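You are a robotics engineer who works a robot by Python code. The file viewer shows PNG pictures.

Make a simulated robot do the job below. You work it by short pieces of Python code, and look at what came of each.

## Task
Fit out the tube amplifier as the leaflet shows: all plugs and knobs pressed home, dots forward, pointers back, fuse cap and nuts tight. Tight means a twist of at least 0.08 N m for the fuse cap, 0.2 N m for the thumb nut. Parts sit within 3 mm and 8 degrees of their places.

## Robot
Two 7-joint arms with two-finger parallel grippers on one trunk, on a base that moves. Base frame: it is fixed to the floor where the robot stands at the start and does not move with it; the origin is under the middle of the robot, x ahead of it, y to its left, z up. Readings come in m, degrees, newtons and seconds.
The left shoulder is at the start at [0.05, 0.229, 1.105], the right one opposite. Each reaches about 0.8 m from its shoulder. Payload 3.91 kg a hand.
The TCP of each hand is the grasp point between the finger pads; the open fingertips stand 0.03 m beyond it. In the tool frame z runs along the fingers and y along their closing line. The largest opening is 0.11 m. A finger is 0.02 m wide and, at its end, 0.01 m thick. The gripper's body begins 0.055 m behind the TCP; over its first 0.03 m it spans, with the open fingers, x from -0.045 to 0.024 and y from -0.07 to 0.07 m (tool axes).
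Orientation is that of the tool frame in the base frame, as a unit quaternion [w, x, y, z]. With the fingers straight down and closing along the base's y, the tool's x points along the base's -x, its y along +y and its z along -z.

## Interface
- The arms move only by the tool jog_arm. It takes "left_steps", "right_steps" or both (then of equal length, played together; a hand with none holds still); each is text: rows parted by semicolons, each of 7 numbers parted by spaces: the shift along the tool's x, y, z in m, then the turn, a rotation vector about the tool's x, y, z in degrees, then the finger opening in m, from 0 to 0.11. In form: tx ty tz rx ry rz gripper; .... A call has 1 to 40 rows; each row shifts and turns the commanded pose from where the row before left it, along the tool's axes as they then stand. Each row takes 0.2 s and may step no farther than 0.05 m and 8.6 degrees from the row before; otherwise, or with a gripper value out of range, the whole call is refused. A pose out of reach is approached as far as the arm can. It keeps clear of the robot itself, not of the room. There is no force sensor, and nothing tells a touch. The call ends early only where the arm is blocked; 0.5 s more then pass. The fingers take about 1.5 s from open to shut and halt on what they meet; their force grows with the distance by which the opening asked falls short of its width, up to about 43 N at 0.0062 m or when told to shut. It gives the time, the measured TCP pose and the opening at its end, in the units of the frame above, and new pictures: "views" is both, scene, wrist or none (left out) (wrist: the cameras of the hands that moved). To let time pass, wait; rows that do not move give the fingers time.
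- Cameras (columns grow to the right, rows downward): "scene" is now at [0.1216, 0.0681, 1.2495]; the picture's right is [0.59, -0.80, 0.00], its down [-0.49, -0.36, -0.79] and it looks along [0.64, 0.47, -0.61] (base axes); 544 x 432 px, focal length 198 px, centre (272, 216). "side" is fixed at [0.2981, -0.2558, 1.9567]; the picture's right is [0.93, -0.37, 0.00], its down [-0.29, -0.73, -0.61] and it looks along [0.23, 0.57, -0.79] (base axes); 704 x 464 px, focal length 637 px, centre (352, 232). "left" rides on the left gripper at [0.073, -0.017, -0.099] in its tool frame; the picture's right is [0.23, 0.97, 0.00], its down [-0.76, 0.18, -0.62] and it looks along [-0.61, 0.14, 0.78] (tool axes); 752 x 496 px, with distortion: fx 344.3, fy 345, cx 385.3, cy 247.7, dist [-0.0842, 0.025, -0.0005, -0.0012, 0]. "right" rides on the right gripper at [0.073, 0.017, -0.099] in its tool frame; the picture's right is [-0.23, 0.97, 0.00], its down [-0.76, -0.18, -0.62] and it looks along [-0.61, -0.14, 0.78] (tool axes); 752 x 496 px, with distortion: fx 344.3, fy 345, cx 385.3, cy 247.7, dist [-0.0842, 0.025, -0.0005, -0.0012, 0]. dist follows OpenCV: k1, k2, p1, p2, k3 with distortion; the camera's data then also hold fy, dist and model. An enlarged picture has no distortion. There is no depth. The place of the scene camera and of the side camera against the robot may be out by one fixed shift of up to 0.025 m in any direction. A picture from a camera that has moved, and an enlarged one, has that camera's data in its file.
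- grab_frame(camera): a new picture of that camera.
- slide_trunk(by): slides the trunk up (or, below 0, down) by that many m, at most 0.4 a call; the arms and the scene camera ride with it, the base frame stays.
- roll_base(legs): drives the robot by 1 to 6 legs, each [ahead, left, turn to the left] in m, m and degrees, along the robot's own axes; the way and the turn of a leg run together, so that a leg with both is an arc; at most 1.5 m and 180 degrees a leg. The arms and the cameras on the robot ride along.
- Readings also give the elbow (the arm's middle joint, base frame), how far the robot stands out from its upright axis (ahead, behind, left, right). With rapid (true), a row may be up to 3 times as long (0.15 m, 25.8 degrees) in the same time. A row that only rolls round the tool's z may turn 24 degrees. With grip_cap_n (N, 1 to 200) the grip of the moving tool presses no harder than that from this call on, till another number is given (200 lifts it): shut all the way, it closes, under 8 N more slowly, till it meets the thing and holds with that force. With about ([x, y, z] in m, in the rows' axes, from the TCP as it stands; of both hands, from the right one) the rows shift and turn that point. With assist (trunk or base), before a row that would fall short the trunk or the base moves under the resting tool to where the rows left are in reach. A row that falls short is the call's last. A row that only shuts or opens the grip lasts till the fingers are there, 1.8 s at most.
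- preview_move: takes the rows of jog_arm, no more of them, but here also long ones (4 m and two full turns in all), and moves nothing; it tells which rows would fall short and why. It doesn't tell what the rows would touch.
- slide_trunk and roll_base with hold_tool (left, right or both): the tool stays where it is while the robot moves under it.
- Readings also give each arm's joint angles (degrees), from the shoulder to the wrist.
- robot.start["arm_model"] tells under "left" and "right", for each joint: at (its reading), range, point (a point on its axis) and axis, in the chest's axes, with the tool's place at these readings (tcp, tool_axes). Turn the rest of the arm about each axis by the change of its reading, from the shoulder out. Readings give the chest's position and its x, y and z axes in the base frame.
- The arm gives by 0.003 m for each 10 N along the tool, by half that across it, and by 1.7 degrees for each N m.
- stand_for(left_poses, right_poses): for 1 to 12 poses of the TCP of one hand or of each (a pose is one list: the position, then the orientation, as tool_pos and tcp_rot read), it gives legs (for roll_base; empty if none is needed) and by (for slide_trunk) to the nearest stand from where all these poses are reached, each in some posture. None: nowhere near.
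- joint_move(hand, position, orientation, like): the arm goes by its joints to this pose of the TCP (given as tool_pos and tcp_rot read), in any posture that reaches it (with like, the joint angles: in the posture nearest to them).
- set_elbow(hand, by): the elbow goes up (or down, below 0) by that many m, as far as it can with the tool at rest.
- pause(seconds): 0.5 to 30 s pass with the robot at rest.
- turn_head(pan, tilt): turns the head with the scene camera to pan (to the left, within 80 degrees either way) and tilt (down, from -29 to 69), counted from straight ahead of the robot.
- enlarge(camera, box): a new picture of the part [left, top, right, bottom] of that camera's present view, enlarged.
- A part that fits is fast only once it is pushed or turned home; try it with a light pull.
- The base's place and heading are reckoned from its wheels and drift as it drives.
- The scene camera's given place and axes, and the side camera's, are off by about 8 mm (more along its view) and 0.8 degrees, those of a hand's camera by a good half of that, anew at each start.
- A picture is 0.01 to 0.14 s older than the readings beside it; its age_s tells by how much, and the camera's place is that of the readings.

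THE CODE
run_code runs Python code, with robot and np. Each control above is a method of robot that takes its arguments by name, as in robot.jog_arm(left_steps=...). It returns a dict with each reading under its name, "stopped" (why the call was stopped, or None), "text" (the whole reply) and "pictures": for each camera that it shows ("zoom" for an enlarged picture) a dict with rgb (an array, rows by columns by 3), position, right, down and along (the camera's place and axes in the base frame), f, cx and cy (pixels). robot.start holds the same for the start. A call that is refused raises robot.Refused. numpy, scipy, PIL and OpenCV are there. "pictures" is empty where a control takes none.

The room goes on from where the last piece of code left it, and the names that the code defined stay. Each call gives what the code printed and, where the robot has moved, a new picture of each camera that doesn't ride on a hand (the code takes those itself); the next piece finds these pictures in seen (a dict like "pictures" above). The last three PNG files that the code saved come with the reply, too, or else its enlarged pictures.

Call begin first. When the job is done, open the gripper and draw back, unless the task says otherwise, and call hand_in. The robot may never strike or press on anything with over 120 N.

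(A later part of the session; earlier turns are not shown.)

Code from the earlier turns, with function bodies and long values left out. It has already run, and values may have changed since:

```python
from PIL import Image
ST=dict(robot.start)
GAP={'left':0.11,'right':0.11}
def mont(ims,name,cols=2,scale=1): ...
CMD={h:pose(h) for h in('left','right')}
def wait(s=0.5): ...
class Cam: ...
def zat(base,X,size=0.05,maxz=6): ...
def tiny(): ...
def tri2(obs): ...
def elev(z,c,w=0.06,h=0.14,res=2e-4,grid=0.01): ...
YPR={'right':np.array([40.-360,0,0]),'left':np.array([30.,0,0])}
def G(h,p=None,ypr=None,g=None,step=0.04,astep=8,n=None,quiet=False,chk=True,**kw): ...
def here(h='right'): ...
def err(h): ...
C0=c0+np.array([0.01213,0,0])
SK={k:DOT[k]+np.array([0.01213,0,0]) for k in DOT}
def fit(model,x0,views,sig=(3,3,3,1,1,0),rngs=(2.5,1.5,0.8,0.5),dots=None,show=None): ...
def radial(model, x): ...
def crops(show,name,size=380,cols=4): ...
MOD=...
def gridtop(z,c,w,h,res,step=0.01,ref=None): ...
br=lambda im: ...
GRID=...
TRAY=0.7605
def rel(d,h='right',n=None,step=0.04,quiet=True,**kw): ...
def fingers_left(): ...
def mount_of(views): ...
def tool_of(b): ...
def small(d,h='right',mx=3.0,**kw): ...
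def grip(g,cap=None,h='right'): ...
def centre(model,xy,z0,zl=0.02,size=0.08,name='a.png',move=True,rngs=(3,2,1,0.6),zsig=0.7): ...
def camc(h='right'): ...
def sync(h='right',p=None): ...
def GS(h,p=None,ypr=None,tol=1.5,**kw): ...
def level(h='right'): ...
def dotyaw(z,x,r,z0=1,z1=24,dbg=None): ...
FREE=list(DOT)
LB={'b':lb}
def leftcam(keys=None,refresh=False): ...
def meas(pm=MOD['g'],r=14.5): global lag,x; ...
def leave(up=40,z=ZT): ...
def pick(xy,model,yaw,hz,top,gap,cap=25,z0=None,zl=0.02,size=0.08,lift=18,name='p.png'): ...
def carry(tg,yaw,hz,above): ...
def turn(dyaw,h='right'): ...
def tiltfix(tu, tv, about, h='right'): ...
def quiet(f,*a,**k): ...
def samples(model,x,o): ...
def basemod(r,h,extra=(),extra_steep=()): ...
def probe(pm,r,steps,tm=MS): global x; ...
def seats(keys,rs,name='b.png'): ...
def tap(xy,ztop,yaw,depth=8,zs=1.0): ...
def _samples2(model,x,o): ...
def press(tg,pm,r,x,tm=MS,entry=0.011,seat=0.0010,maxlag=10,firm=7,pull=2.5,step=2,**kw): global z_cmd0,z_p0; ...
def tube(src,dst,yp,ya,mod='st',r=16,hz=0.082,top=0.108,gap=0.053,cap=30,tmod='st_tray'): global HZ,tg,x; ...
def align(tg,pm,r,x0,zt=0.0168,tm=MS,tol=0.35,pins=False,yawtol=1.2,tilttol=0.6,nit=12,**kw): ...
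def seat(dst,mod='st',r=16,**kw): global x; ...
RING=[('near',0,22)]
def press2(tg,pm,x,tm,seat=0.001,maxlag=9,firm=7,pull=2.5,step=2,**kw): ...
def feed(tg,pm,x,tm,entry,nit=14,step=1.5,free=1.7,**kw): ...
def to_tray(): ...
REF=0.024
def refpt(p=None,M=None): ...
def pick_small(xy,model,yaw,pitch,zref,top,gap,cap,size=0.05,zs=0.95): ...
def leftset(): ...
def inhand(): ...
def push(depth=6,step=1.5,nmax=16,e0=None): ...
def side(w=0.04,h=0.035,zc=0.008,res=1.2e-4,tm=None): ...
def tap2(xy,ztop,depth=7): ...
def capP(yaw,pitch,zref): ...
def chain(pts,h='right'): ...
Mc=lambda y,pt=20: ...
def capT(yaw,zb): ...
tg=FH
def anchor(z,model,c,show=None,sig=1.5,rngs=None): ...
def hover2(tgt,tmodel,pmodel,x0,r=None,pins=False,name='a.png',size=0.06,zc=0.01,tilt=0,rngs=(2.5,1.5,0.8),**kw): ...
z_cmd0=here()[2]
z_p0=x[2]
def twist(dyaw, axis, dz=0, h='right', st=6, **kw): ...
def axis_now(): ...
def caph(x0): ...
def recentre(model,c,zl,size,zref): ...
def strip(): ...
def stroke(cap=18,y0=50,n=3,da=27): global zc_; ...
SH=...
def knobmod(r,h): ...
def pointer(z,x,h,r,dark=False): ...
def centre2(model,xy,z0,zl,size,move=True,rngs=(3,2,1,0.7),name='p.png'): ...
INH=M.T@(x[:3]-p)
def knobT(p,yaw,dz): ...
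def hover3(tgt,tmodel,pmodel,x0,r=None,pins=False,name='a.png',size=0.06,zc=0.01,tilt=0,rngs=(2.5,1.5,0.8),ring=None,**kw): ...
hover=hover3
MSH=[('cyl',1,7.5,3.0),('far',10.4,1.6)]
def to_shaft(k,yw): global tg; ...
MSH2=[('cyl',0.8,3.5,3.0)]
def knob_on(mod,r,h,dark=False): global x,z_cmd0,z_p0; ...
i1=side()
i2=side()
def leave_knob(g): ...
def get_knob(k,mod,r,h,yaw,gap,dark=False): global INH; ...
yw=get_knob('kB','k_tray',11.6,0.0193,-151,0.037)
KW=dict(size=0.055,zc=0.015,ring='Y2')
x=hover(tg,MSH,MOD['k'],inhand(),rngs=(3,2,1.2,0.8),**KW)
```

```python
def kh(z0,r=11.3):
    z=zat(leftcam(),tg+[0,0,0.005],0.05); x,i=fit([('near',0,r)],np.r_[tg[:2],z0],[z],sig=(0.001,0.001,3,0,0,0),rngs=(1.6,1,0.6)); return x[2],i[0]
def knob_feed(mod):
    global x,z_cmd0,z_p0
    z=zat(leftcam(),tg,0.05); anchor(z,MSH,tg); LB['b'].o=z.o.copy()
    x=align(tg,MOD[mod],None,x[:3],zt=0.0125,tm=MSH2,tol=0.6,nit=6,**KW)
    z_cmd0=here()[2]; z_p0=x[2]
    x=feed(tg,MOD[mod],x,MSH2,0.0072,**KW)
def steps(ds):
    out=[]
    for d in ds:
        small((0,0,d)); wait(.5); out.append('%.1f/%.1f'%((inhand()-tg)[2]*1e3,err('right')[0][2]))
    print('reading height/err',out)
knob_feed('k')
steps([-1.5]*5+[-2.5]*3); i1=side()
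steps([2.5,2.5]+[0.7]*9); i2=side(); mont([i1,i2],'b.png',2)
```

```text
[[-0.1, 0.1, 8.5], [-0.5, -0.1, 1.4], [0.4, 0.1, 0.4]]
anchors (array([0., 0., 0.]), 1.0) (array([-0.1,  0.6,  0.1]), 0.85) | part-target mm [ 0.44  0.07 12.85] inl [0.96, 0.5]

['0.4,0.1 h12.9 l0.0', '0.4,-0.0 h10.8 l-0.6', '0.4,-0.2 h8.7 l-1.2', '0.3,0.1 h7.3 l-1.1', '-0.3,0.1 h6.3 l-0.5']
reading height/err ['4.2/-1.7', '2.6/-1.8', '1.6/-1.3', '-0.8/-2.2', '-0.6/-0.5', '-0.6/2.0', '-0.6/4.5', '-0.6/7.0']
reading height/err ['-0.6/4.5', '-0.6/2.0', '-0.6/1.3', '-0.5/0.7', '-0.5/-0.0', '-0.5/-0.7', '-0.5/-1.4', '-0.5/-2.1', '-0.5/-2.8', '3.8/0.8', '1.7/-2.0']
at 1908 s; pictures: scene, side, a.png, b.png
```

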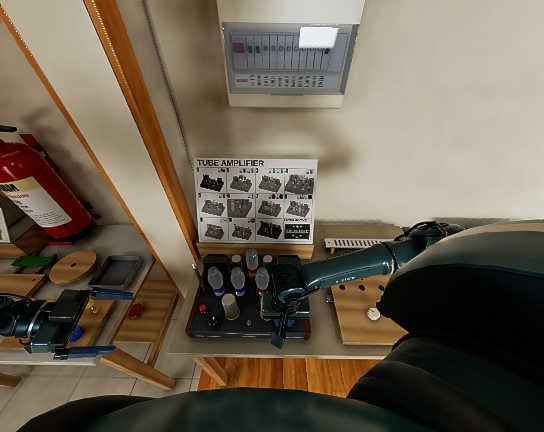

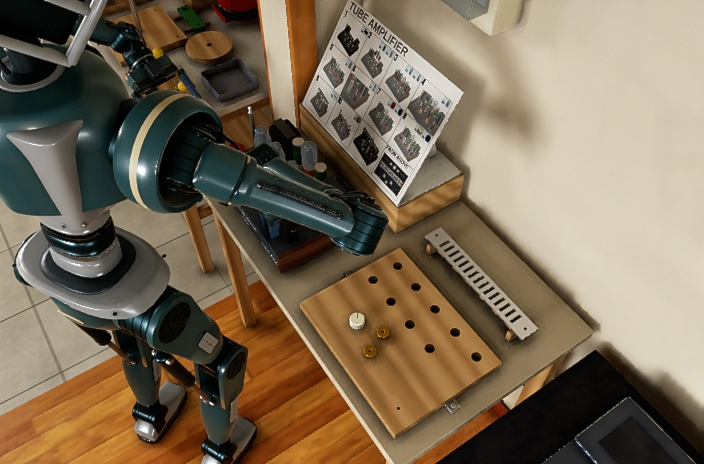

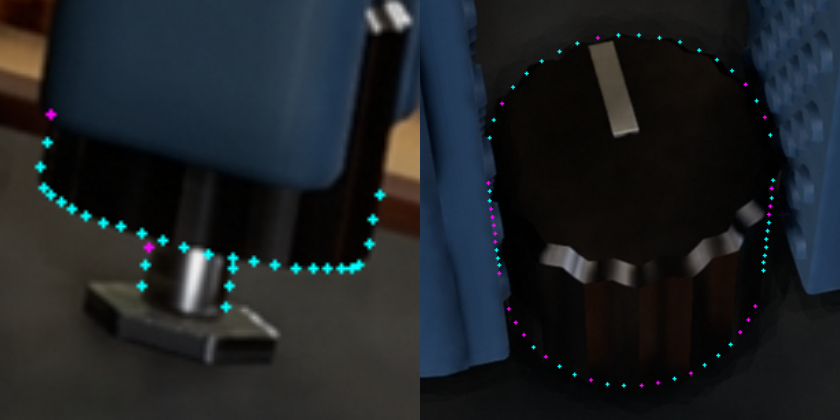

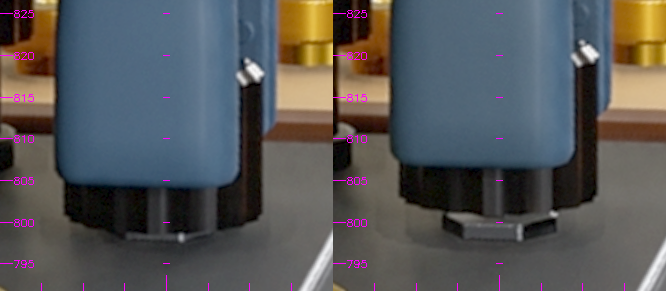

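```python
def knob_home(r,h,dark=False,lim=7):
    out=[]
    for i in range(14):
        small((0,0,-2)); wait(.5); e=err('right')[0][2]; hh=(inhand()-tg)[2]*1e3; out.append('%.1f/%.1f'%(hh,e))
        if i==0: e0=e
        if hh>1.5: e0=min(e0,e) if i else e
        if e-e0>lim+1: break
    print(out); small((0,0,e-e0-2)); wait(.5)
    b=camc(); z=zat(b,tg+[0,0,0.015],0.055); print('pointer',pointer(z,tg,h,r,dark),(inhand()-tg)*1e3); return side()
i1=knob_home(11.6,0.0193); leave_knob(0.031); i2=side(); mont([i1,i2],'b.png',2)
MOD['c_tray']=knobmod(15.8,17.6)
G('right',(*GRID['cream'],0.93),(-150,0,0),quiet=True); print(ST['right_joint angles'])
print(chain([((*GRID['cream'],0.876),(-309,0,0)),((*GRID['cream'],0.796),(-309,0,0))]))
```

```text
['-0.7/-2.4', '-0.8/-0.5', '-0.8/1.5', '-0.8/3.5', '-0.9/5.4', '-0.4/7.9']
pointer (0.2, 4.3) [ 0.3169  0.493  -0.0427]
gap 0.0308
[40.5, 113.2, -90.3, 127.8, -106.3, 42.5, 21.6]
(11, 'right hand would fall short: row 10, 11 (row 10: joint 3, 7 at its end (1 is at the shoulder); short by 0.022 m and 0.0 degrees; another posture of the arm reaches the last pose; with assist the robot looks for a place from which the rows are in reach)')
at 1928 s; pictures: scene, side, b.png
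```

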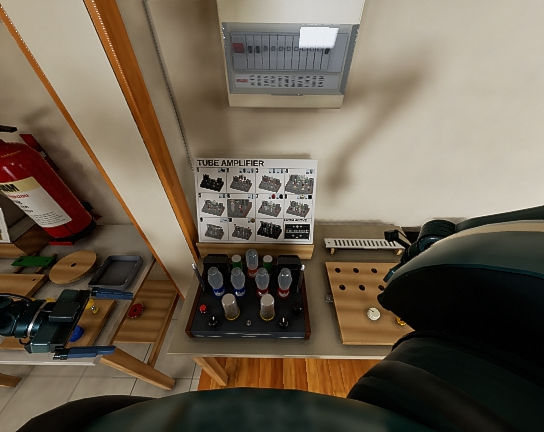

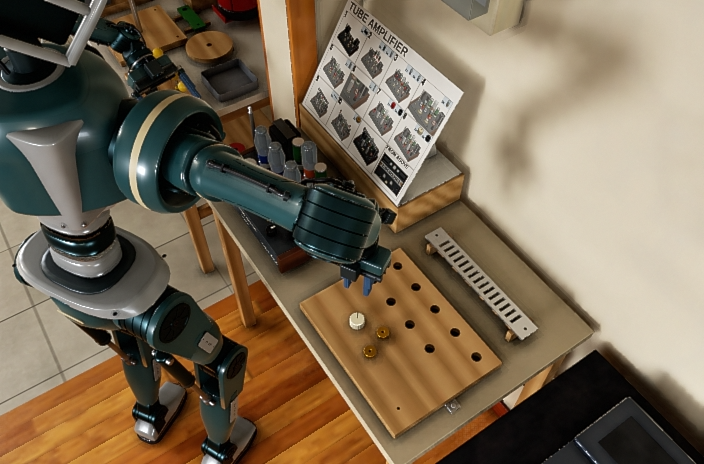

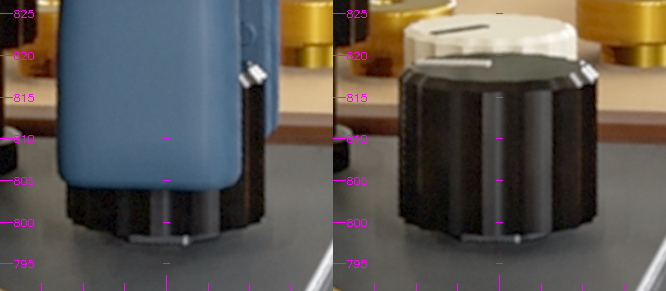

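```python
import inspect
print(YPR,CMD,GAP)
print(MOD.keys()); print(MOD['c_tray']); print({k:MOD[k] for k in MOD if k.startswith('k') or k.startswith('b')})
tiny()
```

```text
hover3 (tgt, tmodel, pmodel, x0, r=None, pins=False, name='a.png', size=0.06, zc=0.01, tilt=0, rngs=(2.5, 1.5, 0.8), ring=None, **kw)
{'right': array([-150.,    0.,    0.]), 'left': array([-78.,  58.,   0.])} {'left': (array([0.3584, 1.0202, 0.912 ]), array([[-0.2141,  0.9147,  0.3427],
       [ 0.4847,  0.4041, -0.7757],
       [-0.848 , -0.    , -0.5299]])), 'right': (array([0.578 , 0.3614, 0.93  ]), array([[ 0.7451,  0.667 , -0.    ],
       [ 0.667 , -0.7451,  0.    ],
       [ 0.    ,  0.    , -1.    ]]))} {'left': 0.11, 'right': 0.031}
dict_keys(['g', 'st', 'y', 'st_tray', 'o', 'y_tray', 'can_tray', 'can', 'fuse_tray', 'fuse', 'fuse2', 'jewel_tray', 'jewel', 'fcap_tray', 'fcap', 'k_tray', 'c_tray', 'k'])
[('near', 0, 15.55), ('cyl', 2, 14.600000000000001, 15.700000000000001), ('far', 16.6, 15.5)]
{'k_tray': [('near', 0, 11.1), ('cyl', 2, 16.3, 11.25), ('far', 18.3, 11.049999999999999)], 'k': {'flat': [('cyl', 1, 4.5, 11.5), ('near', 0, 11.3)], 'steep': [('near', 0, 11.1), ('cyl', 2, 16.3, 11.25), ('far', 18.3, 11.049999999999999)]}}
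at 1928 s; pictures: none, as the robot has not moved
```

```python
tiny()
```

```text
at 1928 s; pictures: none, as the robot has not moved
```

```python
print([ (j['range']) for j in robot.start['arm_model']['right']['joints']] if 'joints' in robot.start['arm_model']['right'] else robot.start['arm_model']['right'])
xy=GRID['cream']
for yw in (50,42,35,28):
    print(yw,chain([((*xy,0.90),(yw,0,0)),((*xy,0.795),(yw,0,0))]))
print(REF)
tiny()
```

```text
{'at': [97.9, 6.26, -67.57, 97.66, -78.35, 111.72, -84.81], 'range': [[-66.0, 170.0], [-23.0, 147.0], [-147.0, 147.0], [2.0, 144.0], [-164.0, 164.0], [-115.0, 115.0], [-172.0, 172.0]], 'point': [[0.05, -0.1646, 0.0], [0.05, -0.229, 0.0], [0.1416, -0.2391, 0.0127], [0.3562, -0.2444, 0.0502], [0.3677, -0.1553, 0.0895], [0.3505, 0.0334, 0.1649], [0.3505, 0.0334, 0.1099]], 'axis': [[0.0, -1.0, 0.0], [0.1374, 0.0, -0.9905], [0.9846, -0.109, 0.1366], [-0.1682, -0.3792, 0.9099], [-0.0842, 0.9252, 0.37], [-0.9959, -0.0907, 0.0], [0.0, -0.0001, -1.0]], 'slides': [False, False, False, False, False, False, False], 'tcp': [0.3505, 0.0334, -0.0251], 'tool_axes': [[-1.0, -0.0002, 0.0], [-0.0002, 1.0, -0.0001], [0.0, -0.0001, -1.0]]}
50 (13, None)
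42 (13, None)
35 (12, None)
28 (12, None)
0.024
at 1928 s; pictures: scene, side
```

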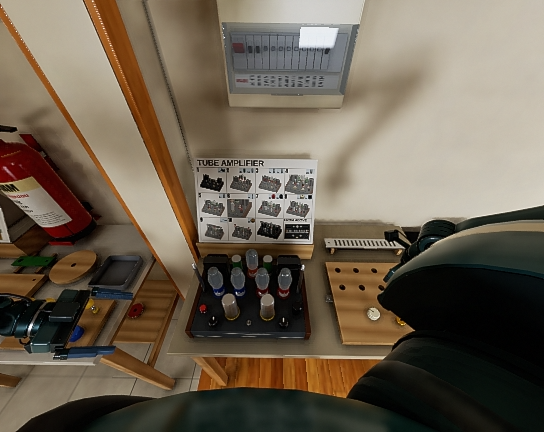

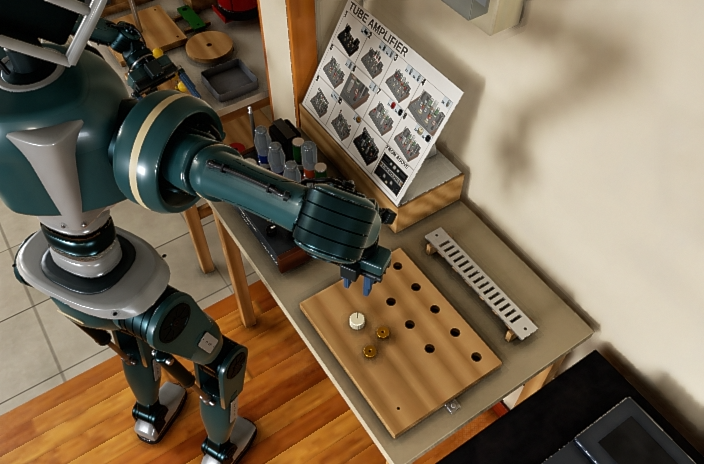

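```python
MOD['c']={'flat':[('cyl',1,4.5,15.9),('near',0,15.7)],'steep':MOD['c_tray']}
G('right',(*GRID['cream'],0.90),(46,0,0),g=0.041,quiet=True); wait(.5); print(ST['right_joint angles'],err('right'))
b=camc(); z=zat(b,np.r_[GRID['cream'],TRAY+0.009],0.06); show=[]
x,inl=fit(MOD['c_tray'],np.r_[GRID['cream'],TRAY],[z],sig=(3,3,0,0,0,0),rngs=(3,2,1,0.7),show=show); print(x,inl,radial(MOD['c_tray'],x)); print(pointer(z,x,0.0176,16,True)); crops(show,'p.png',500)
```

```text
[15.4, 108.8, -75.2, 124.6, -112.8, 32.1, -164.3] (array([-1.1,  0.2, -3. ]), array([ 0.  , -0.  ,  0.06]))
[0.6404 0.2355 0.7605 0.     0.     0.    ] [0.56] {0: -0.03, 1: 0.11, 2: 0.19}
(50.7, 6.3)
at 1934 s; pictures: scene, side, p.png
```

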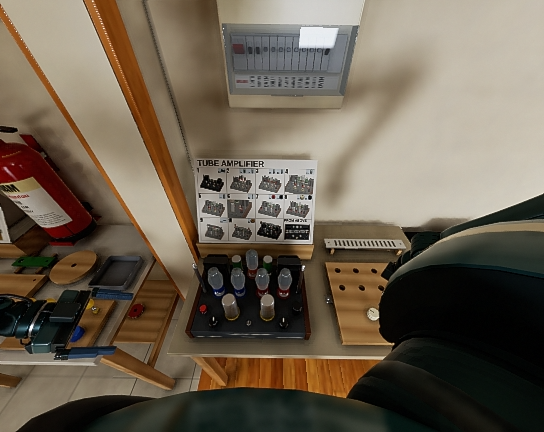

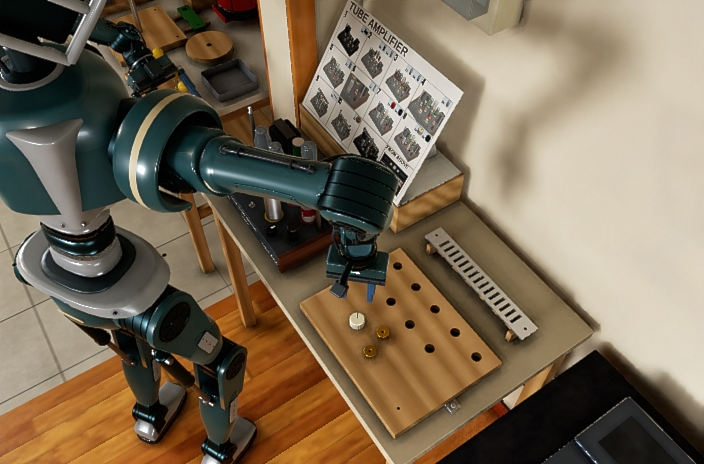

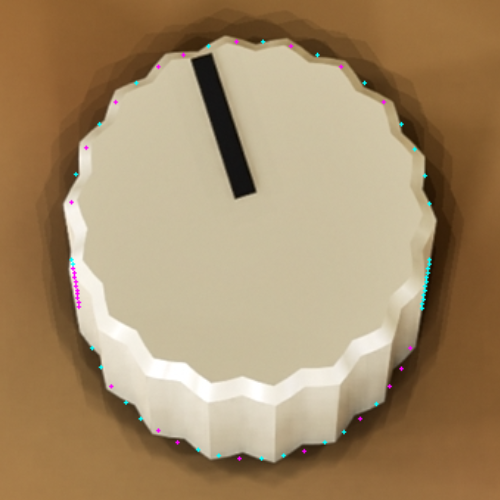

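```python
GRID['cream']=x[:2].copy()
yw=get_knob('cream','c_tray',16,0.0176,46,0.041,dark=True); print('place yaw',yw, ST['right_joint angles'], {k:v for k,v in ST.items() if 'open' in k or 'grip' in k})
```

```text
398 0.2348 0.7605] inl [0.5] from ref [ -0.37   0.89 -42.94] {0: -0.07, 1: 0.22, 2: 0.17}
part [0.6389 0.2355 0.7605] inl [0.5] from ref [  0.01  -0.76 -15.26] {0: -0.06, 1: 0.08, 2: 0.06}
part [0.6397 0.2353 0.7605] inl [0.52] from ref [  0.27  -0.55 -11.35] {0: -0.08, 1: 0.08, 2: 0.06}
gap 0.0308
part [0.6399 0.2356 0.7605] inl [0.62] from ref [  0.43  -0.22 -11.41] {0: 0.26, 1: -0.05, 2: 0.02}

[-0.0001 -0.0005  0.0354] (50.8, 6.3)
place yaw -4.799999999999997 [17.5, 111.5, -74.6, 126.7, -109.1, 33.8, -166.8] {}
at 1949 s; pictures: scene, side, p.png
```

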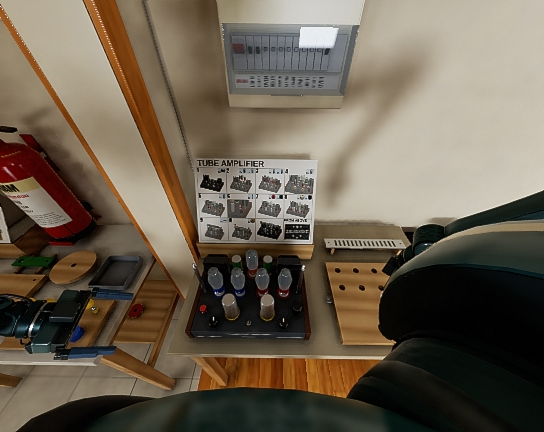

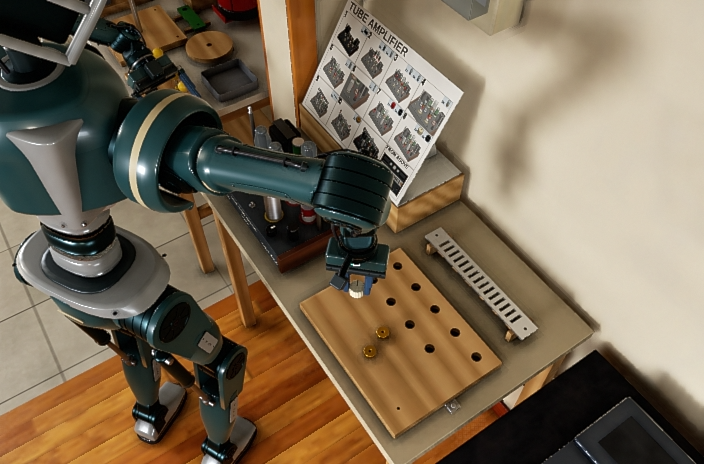

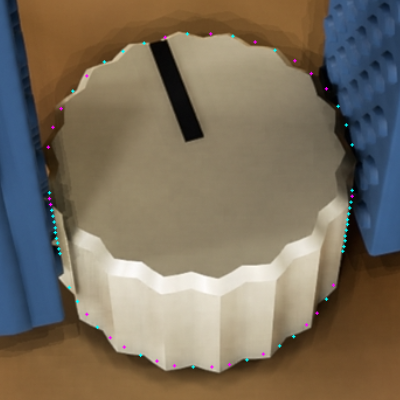

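```python
G('right',(0.63,0.33,0.945),(20,0,0),quiet=True)
to_shaft('sM',yw)
KW=dict(size=0.06,zc=0.015,ring='Y1')
x=hover(tg,MSH,MOD['c'],inhand(),rngs=(3,2,1.2,0.8),**KW); print((inhand()-tg)*1e3)
```

```text
r at [0.5948 0.616  0.9406] first [0.6 2.1 3.3] now [-1.  -0.6 -0.8] [-0.21  0.15 -0.04]
r at [0.5958 0.616  0.8766] first [ 0.2  0.2 -3. ] now [ 0.3 -1.1  0.1] [-0.21  0.15 -0.04]
[38.4, 35.6, -74.2, 113.3, -133.6, 90.4, -73.6]
anchors (array([0.3, 0.1, 0. ]), 0.88) (array([-0.1, -0. , -0.1]), 1.0) | part-target mm [-2.98 -0.96 23.71] inl [0.96, 0.45]
[-2.2912 -1.5765 23.0942]
at 1963 s; pictures: scene, side, a.png
```

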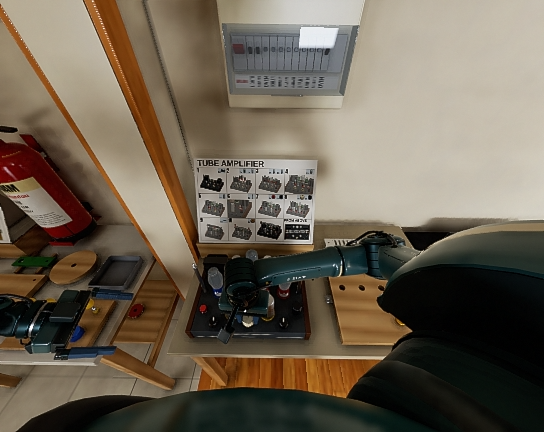

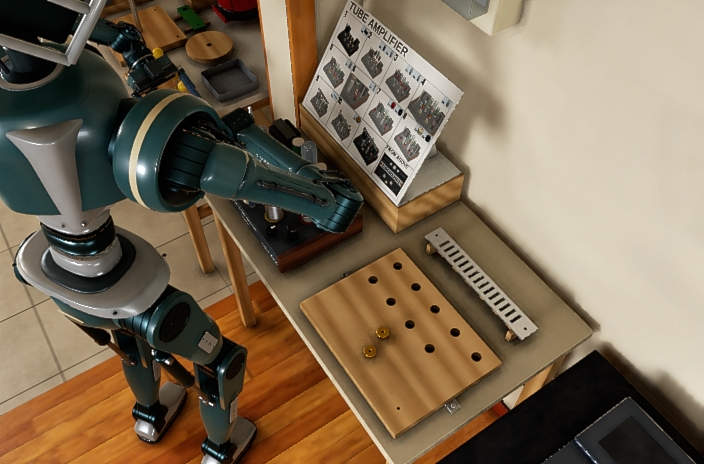

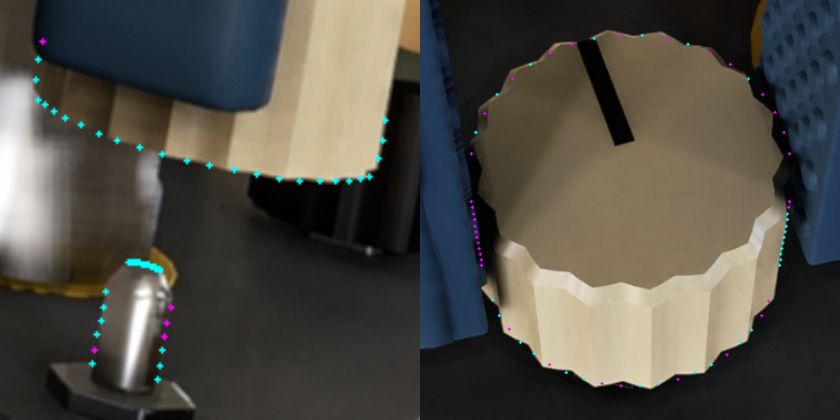

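```python
knob_feed('c'); Image.fromarray(side(0.05)).save('s.png')
```

```text
[[-3.1, -0.8, 11.1], [0.8, 0.4, 1.5], [-0.3, 0.8, -0.5], [-0.2, -0.7, -0.5], [0.6, -0.6, 0.9], [-0.3, 0.4, 0.8]]
anchors (array([ 0.1, -0. ,  0.1]), 0.83) (array([ 0.2, -0.2,  0.1]), 0.95) | part-target mm [-0.34  0.36 13.32] inl [0.92, 0.5]

['-0.3,0.4 h13.3 l0.0', '-0.4,0.3 h12.3 l0.4', '-0.6,0.7 h10.2 l-0.1', '0.5,0.6 h9.2 l-0.7', '0.3,-0.4 h8.7 l0.3', '0.1,0.0 h6.7 l-0.2']
at 1974 s; pictures: scene, side, a.png, s.png
```

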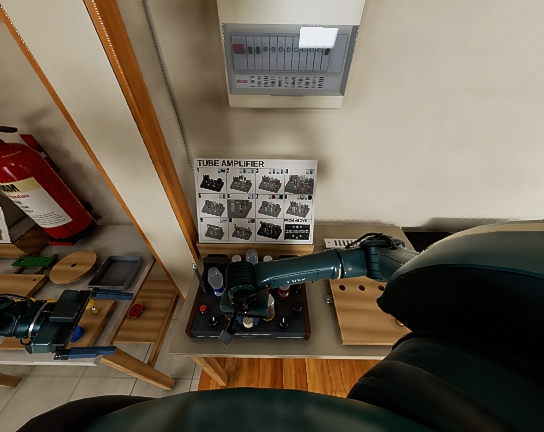

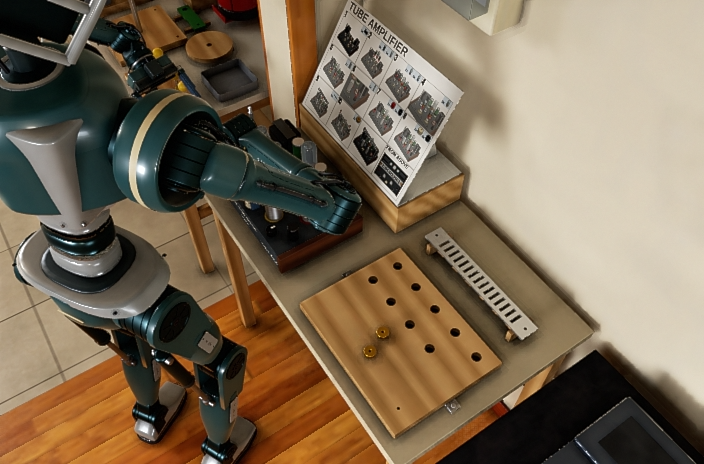

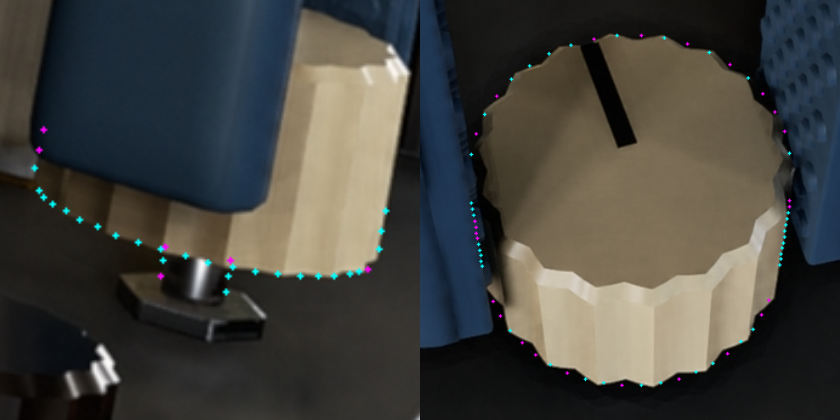

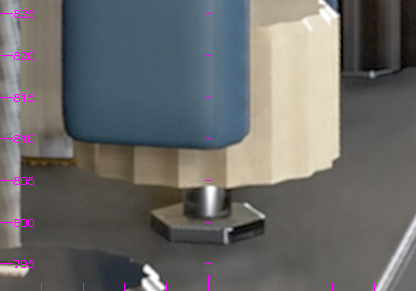

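```python
im=knob_home(16,0.0176,dark=True); Image.fromarray(im).save('s.png'); Image.fromarray(pointer.im).save('p.png')
```

```text
['3.2/0.3', '2.0/1.1', '0.3/1.4', '-0.4/2.7', '-0.4/4.7', '-0.4/6.7', '-0.4/8.7']
pointer (0.4, 6.1) [-0.6815 -0.2072 -0.407 ]
at 1983 s; pictures: scene, side, s.png, p.png
```

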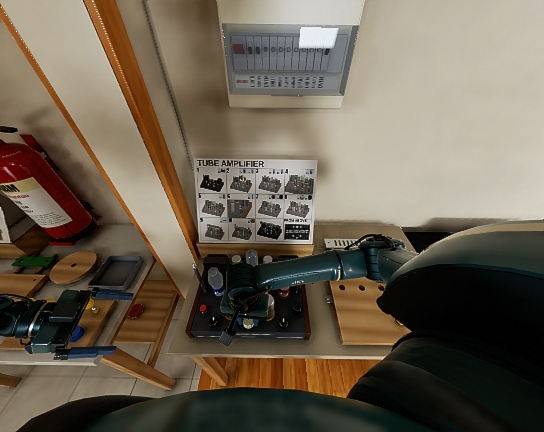

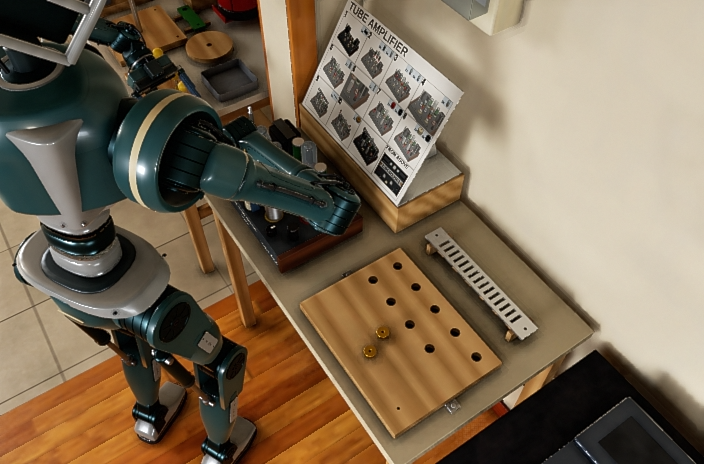

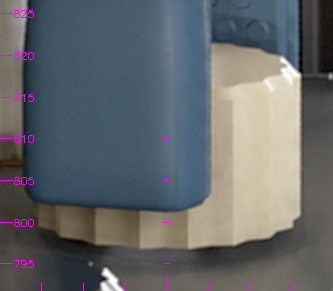

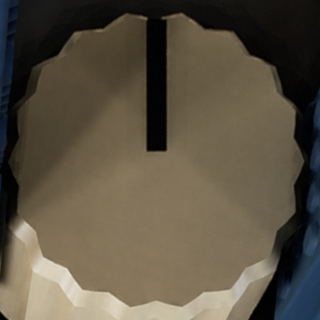

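```python
grip(0.041); small((0,0,27)); G('right',here()+[-0.002,0,0.02],quiet=True); G('right',(*here()[:2],0.945),quiet=True); wait(.5); sync()
tap(SH['sM'][:2],0.8188,0,depth=7.5,zs=0.945)
tap(SH['sL'][:2],0.8205,0,depth=7.5,zs=0.945)
tiny()
```

```text
gap 0.0403
r at [0.5989 0.6156 0.8628] first [-3.3 -0.8 -1.9] now [1.1 1.  0.2] [-0.09  0.24 -0.02]
lag [-1.6, -1.0, 0.4, 2.4, 4.4, 6.4, 9.4] tip z 0.8189999999999998
r at [0.5959 0.7136 0.8645] first [-0.1  2.1  0.7] now [ 0.4 -0.5  1.9] [-0.1   0.13 -0.02]
lag [-1.7, 0.8, 2.8, 4.8, 6.7, 8.7] tip z 0.8189999999999998
at 2024 s; pictures: scene, side
```

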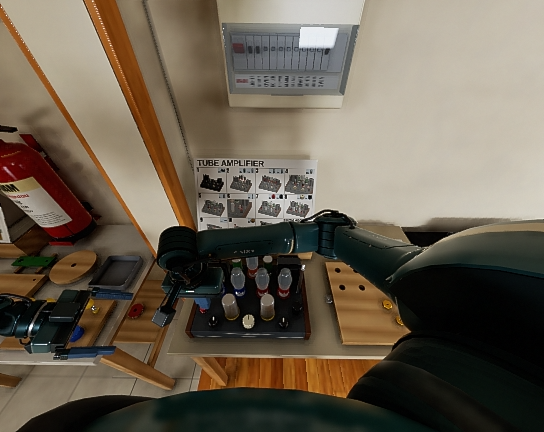

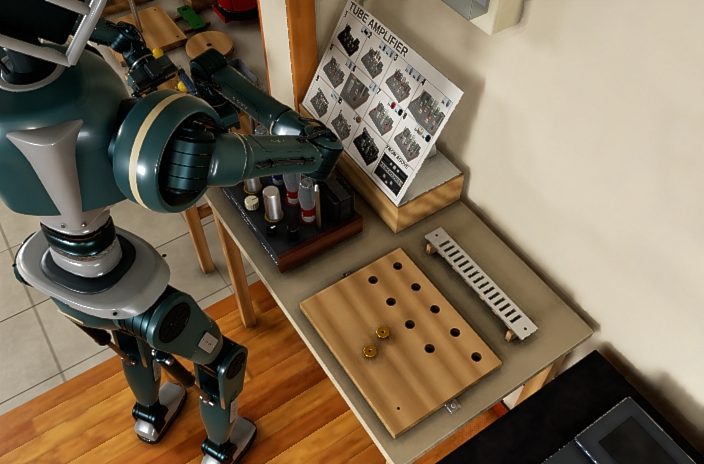

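```python
tap(SH['sR'][:2],0.8200,0,depth=7.5,zs=0.945)
G('right',(0.585,0.60,0.945),g=0.08,quiet=True); wait(.5)
ims=[]; b=camc()
for k,r,h,dk in(('sL',11.5,0.0183,False),('sM',16,0.0176,True),('sR',11.5,0.0183,False)):
    z=zat(b,SH[k]+[0,0,0.012],0.055); ims.append(z.top(SH[k]+[0,0,h],0.05,None,1.5e-4)[0])
    try: print(k,pointer(z,SH[k],h,r,dk))
    except Exception as e: print(k,e)
Image.fromarray(br(np.hstack(ims))).save('p.png')
l=leftcam(); ims=[]
for k in('sL','sM','sR'):
    z=zat(l,SH[k]+[0,0,0.01],0.06); ims.append(br(elev(z,SH[k]+[0,0,0.008],0.045,0.04,1.2e-4,0.005)))
Image.fromarray(np.hstack(ims)).save('s.png')
```

```text
r at [0.5959 0.5176 0.864 ] first [-1.4 -0.8 -0.2] now [ 1.7 -1.6 -0.3] [ 0.01  0.11 -0.02]
lag [2.0, 0.7, 1.9, 4.0, 6.0, 8.0] tip z 0.8180999999999998
sL (0.0, 3.7)
sM (0.0, 6.2)
sR (0.1, 3.7)
at 2042 s; pictures: scene, side, p.png, s.png
```

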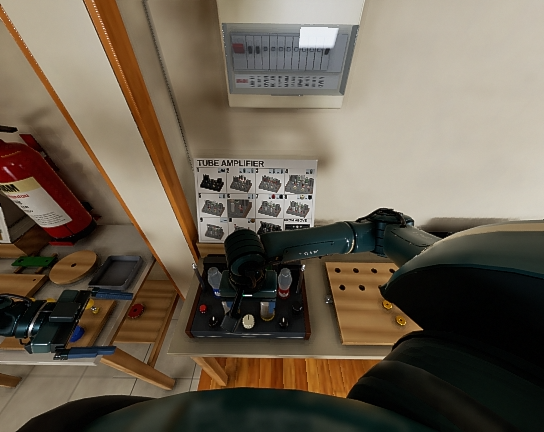

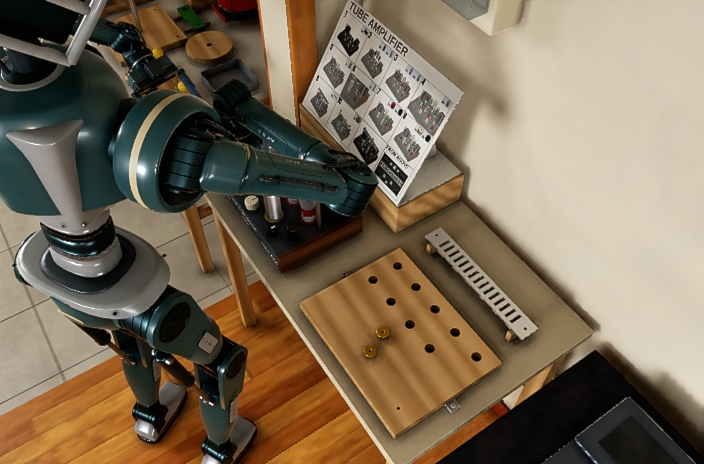

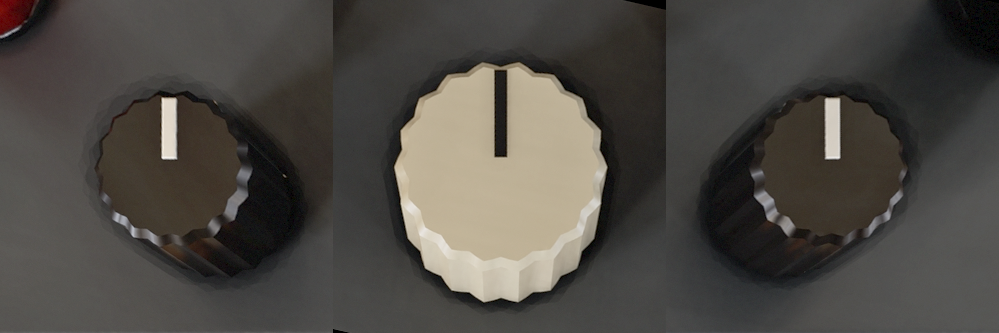

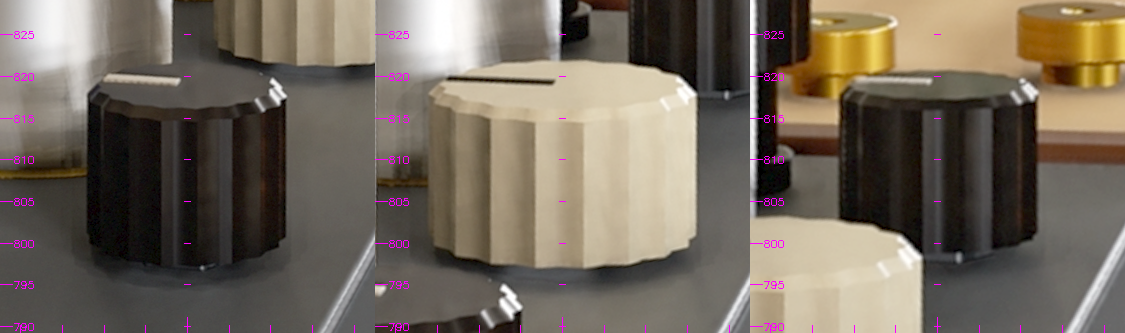

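```python
G('right',(0.60,0.60,1.03),(0,25,0),quiet=True); wait(.5)
r=robot.grab_frame(camera='right'); Image.fromarray(r['pictures']['right']['rgb']).save('r.png')
r=robot.grab_frame(camera='left'); Image.fromarray(r['pictures']['left']['rgb']).save('l.png')
print(ST['right_joint angles'])
```

```text
[69.5, 34.2, -87.0, 138.5, -127.5, 113.0, -52.5]
at 2044 s; pictures: scene, side, r.png, l.png
```

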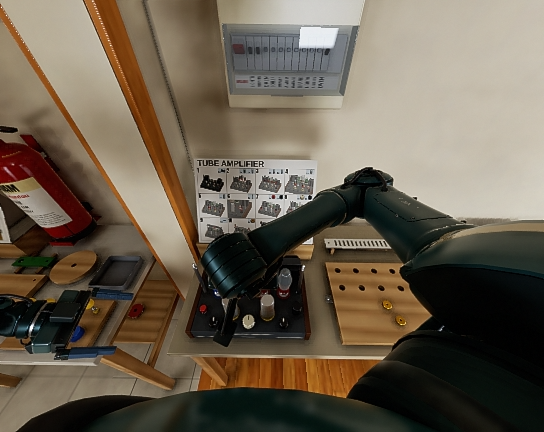

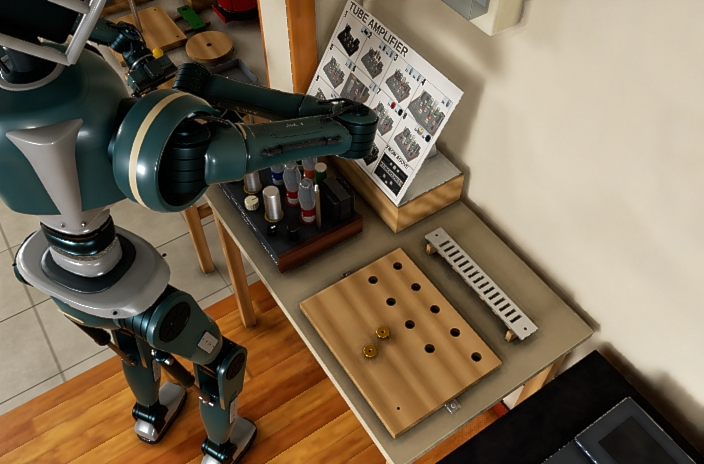

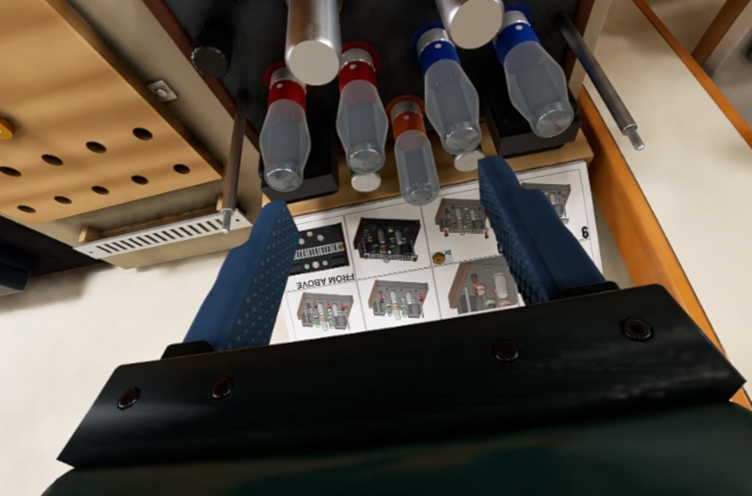

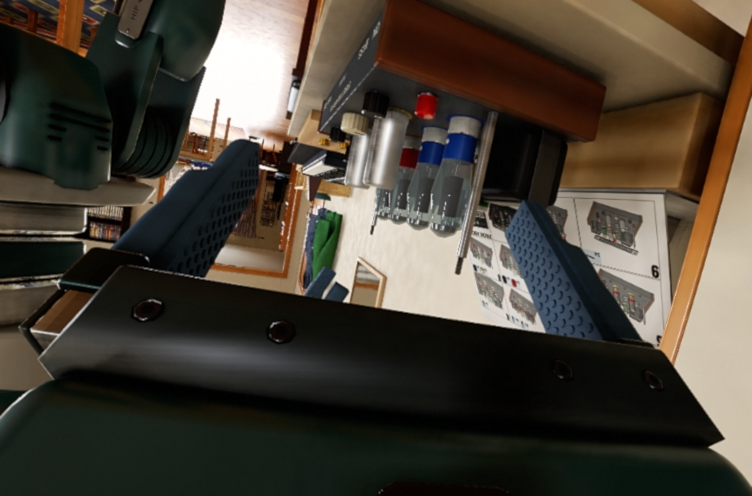

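```python
ims=[]
r=robot.enlarge(camera='right',box=[280,195,430,290]); ims.append(np.rot90(r['pictures']['zoom']['rgb'],2))
r=robot.enlarge(camera='right',box=[410,175,530,260]); ims.append(np.rot90(r['pictures']['zoom']['rgb'],2))
r=robot.enlarge(camera='left',box=[570,185,680,275]); ims.append(np.rot90(r['pictures']['zoom']['rgb'],2))
for i,im in enumerate(ims): Image.fromarray(np.ascontiguousarray(im)).save('z%d.png'%i)
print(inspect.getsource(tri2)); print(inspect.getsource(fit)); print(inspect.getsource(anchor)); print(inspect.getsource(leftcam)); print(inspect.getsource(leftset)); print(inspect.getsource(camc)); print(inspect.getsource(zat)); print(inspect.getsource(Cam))
```

```text
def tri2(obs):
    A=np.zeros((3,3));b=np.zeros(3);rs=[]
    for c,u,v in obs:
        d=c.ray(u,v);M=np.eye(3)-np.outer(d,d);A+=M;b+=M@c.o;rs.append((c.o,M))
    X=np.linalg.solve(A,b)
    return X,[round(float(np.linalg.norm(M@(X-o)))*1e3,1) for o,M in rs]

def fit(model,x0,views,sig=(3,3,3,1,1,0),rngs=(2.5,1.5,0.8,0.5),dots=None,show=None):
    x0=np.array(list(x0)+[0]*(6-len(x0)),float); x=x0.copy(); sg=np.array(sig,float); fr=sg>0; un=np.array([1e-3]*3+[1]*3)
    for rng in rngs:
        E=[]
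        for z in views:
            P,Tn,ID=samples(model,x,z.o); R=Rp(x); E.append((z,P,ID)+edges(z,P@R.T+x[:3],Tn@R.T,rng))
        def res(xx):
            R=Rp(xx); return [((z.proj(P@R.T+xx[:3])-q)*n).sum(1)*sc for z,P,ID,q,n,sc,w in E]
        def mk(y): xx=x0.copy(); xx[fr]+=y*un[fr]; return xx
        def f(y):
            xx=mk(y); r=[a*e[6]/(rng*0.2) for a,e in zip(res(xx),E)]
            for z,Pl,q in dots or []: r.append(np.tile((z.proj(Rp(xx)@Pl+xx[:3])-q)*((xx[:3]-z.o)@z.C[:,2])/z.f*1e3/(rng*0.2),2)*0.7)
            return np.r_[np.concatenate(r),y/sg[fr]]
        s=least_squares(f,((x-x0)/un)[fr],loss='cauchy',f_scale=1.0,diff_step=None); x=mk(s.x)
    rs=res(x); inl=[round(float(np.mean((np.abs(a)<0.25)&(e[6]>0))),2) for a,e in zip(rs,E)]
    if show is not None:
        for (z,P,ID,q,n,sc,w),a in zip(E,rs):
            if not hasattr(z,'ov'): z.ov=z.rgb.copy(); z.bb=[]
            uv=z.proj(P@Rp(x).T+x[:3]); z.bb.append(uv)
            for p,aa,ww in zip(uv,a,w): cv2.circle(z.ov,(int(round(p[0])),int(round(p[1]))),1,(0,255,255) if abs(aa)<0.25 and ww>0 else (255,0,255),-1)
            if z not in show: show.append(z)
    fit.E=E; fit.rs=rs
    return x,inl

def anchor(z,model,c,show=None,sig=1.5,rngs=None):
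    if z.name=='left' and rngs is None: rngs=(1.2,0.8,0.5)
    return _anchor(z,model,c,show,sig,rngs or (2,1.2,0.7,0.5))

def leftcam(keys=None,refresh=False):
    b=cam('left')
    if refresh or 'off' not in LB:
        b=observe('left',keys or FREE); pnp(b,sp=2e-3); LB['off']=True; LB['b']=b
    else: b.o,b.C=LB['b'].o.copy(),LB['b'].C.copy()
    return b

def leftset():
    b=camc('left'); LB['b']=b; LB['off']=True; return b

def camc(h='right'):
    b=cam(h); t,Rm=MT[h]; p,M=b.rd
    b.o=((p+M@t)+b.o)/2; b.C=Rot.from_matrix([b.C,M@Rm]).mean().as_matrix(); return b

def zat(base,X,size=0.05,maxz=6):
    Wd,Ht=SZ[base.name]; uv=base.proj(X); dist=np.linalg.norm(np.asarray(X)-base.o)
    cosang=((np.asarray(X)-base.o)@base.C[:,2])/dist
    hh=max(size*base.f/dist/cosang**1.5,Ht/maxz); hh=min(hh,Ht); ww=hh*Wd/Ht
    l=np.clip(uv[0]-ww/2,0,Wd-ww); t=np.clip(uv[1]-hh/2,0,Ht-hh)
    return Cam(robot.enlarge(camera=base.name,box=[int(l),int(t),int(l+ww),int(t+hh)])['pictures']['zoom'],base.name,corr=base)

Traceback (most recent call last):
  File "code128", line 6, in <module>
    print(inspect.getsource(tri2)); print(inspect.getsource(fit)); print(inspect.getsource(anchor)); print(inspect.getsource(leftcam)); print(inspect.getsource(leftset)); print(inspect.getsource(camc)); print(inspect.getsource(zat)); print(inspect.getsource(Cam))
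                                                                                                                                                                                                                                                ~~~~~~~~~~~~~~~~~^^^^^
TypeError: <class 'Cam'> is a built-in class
at 2044 s; pictures: z0.png, z1.png, z2.png
```

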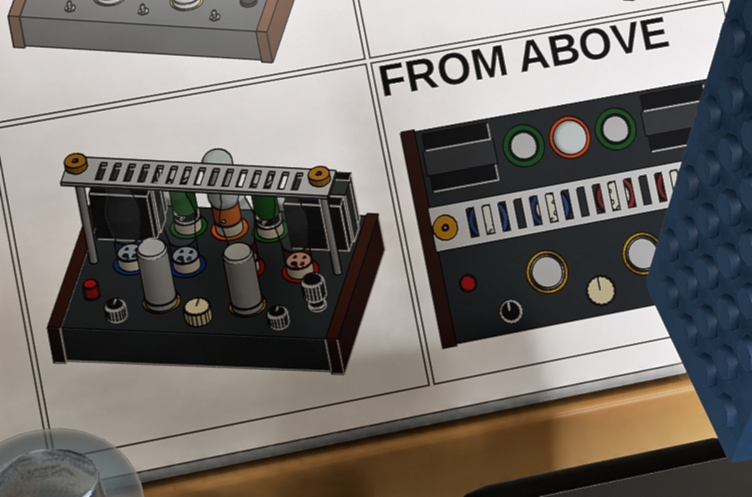

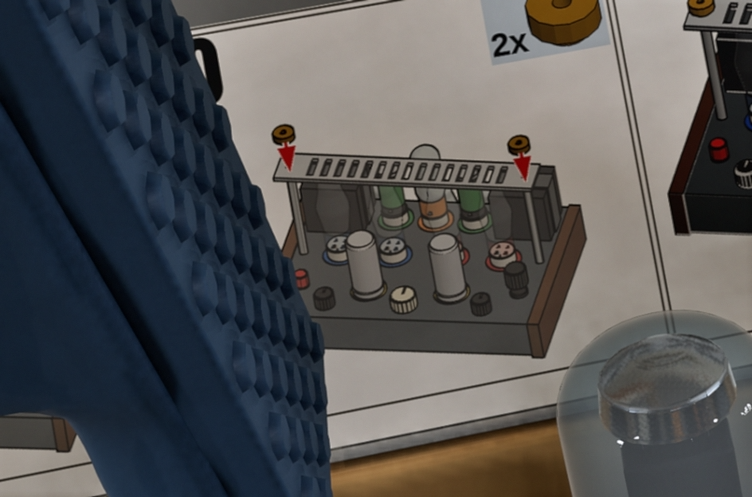

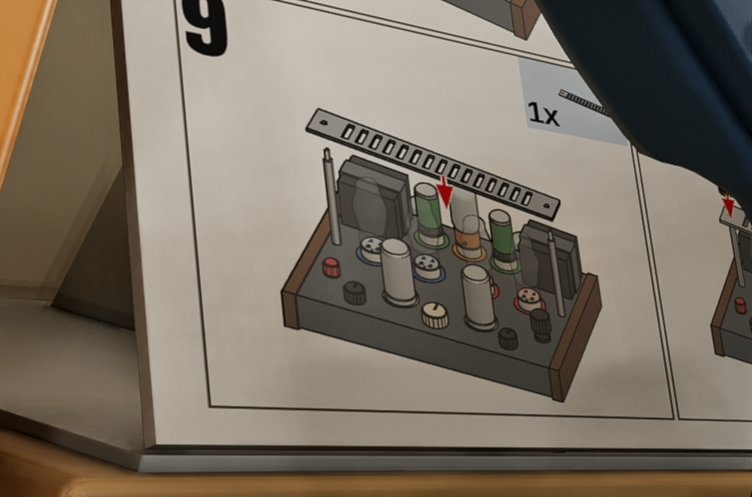

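```python
print(FREE, RING)
PO={'L':np.array([0.692,0.6156+0.147,0.9335]),'R':np.array([0.692,0.6156-0.147,0.9335])}
b=camc(); l=leftcam(); ims=[]
for k in 'LR':
    for c in (b,l):
        z=zat(c,PO[k]+[0,0,0.005],0.05); ims.append(br(elev(z,PO[k]+[0,0,0.003],0.03,0.045,1e-4,0.005)))
Image.fromarray(np.hstack(ims)).save('s.png')
```

```text
[] [('near', 0, 22)]
at 2044 s; pictures: s.png
```

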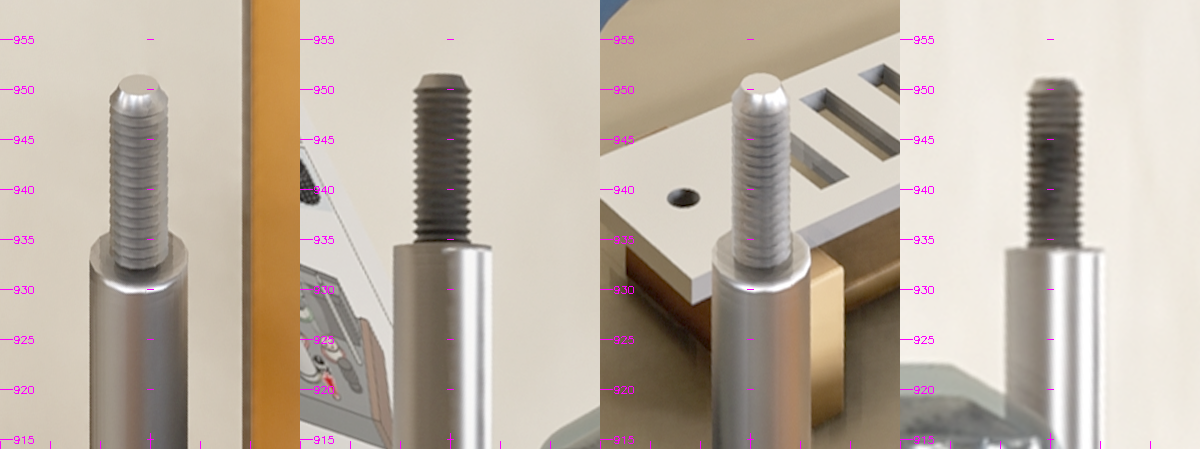

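```python
MP=[('cyl',-22,-3,4.9),('cyl',3,13,2.8),('far',17,2.0)]
b=camc(); l=leftcam(); show=[]
# anchor right view on can tops for a common frame
for k in 'LR':
    zs=[zat(c,PO[k]+[0,0,0.0],0.055) for c in (b,l)]
    x,inl=fit(MP,PO[k],zs,sig=(2,2,1,0,0,0),rngs=(2,1.2,0.7,0.5),show=show); print(k,x[:3],(x[:3]-C0)*1e3,inl,radial(MP,x))
crops(show,'a.png',400)
print({k:((np.array(v)-C0)*1e3).round(1).tolist() for k,v in SK.items()})
z=zat(l,C0+[0.03,0,0.09],0.12); Image.fromarray(br(elev(z,C0+[0.06,0,0.09],0.16,0.09,2e-4,0.005))).save('s.png')
```

```text
L [0.6919 0.764  0.933 ] [ -0.0178 148.4245 118.3632] [1.0, 0.74] {0: 0.02, 1: 0.0, 2: -0.13}
R [0.6921 0.4671 0.933 ] [   0.2018 -148.4917  118.3411] [1.0, 0.5] {0: -0.0, 1: -0.11, 2: -0.02}
{'G1': [68.0, 50.0, 0.0], 'O': [68.0, 0.0, 0.0], 'G2': [68.0, -50.0, 0.0], 'B1': [0.0, 102.0, 0.0], 'B2': [0.0, 36.0, 0.0], 'R1': [0.0, -36.0, 0.0], 'R2': [0.0, -102.0, 0.0], 'Y1': [-64.0, 52.0, 0.0], 'Y2': [-64.0, -52.0, 0.0]}
at 2044 s; pictures: a.png, s.png
```

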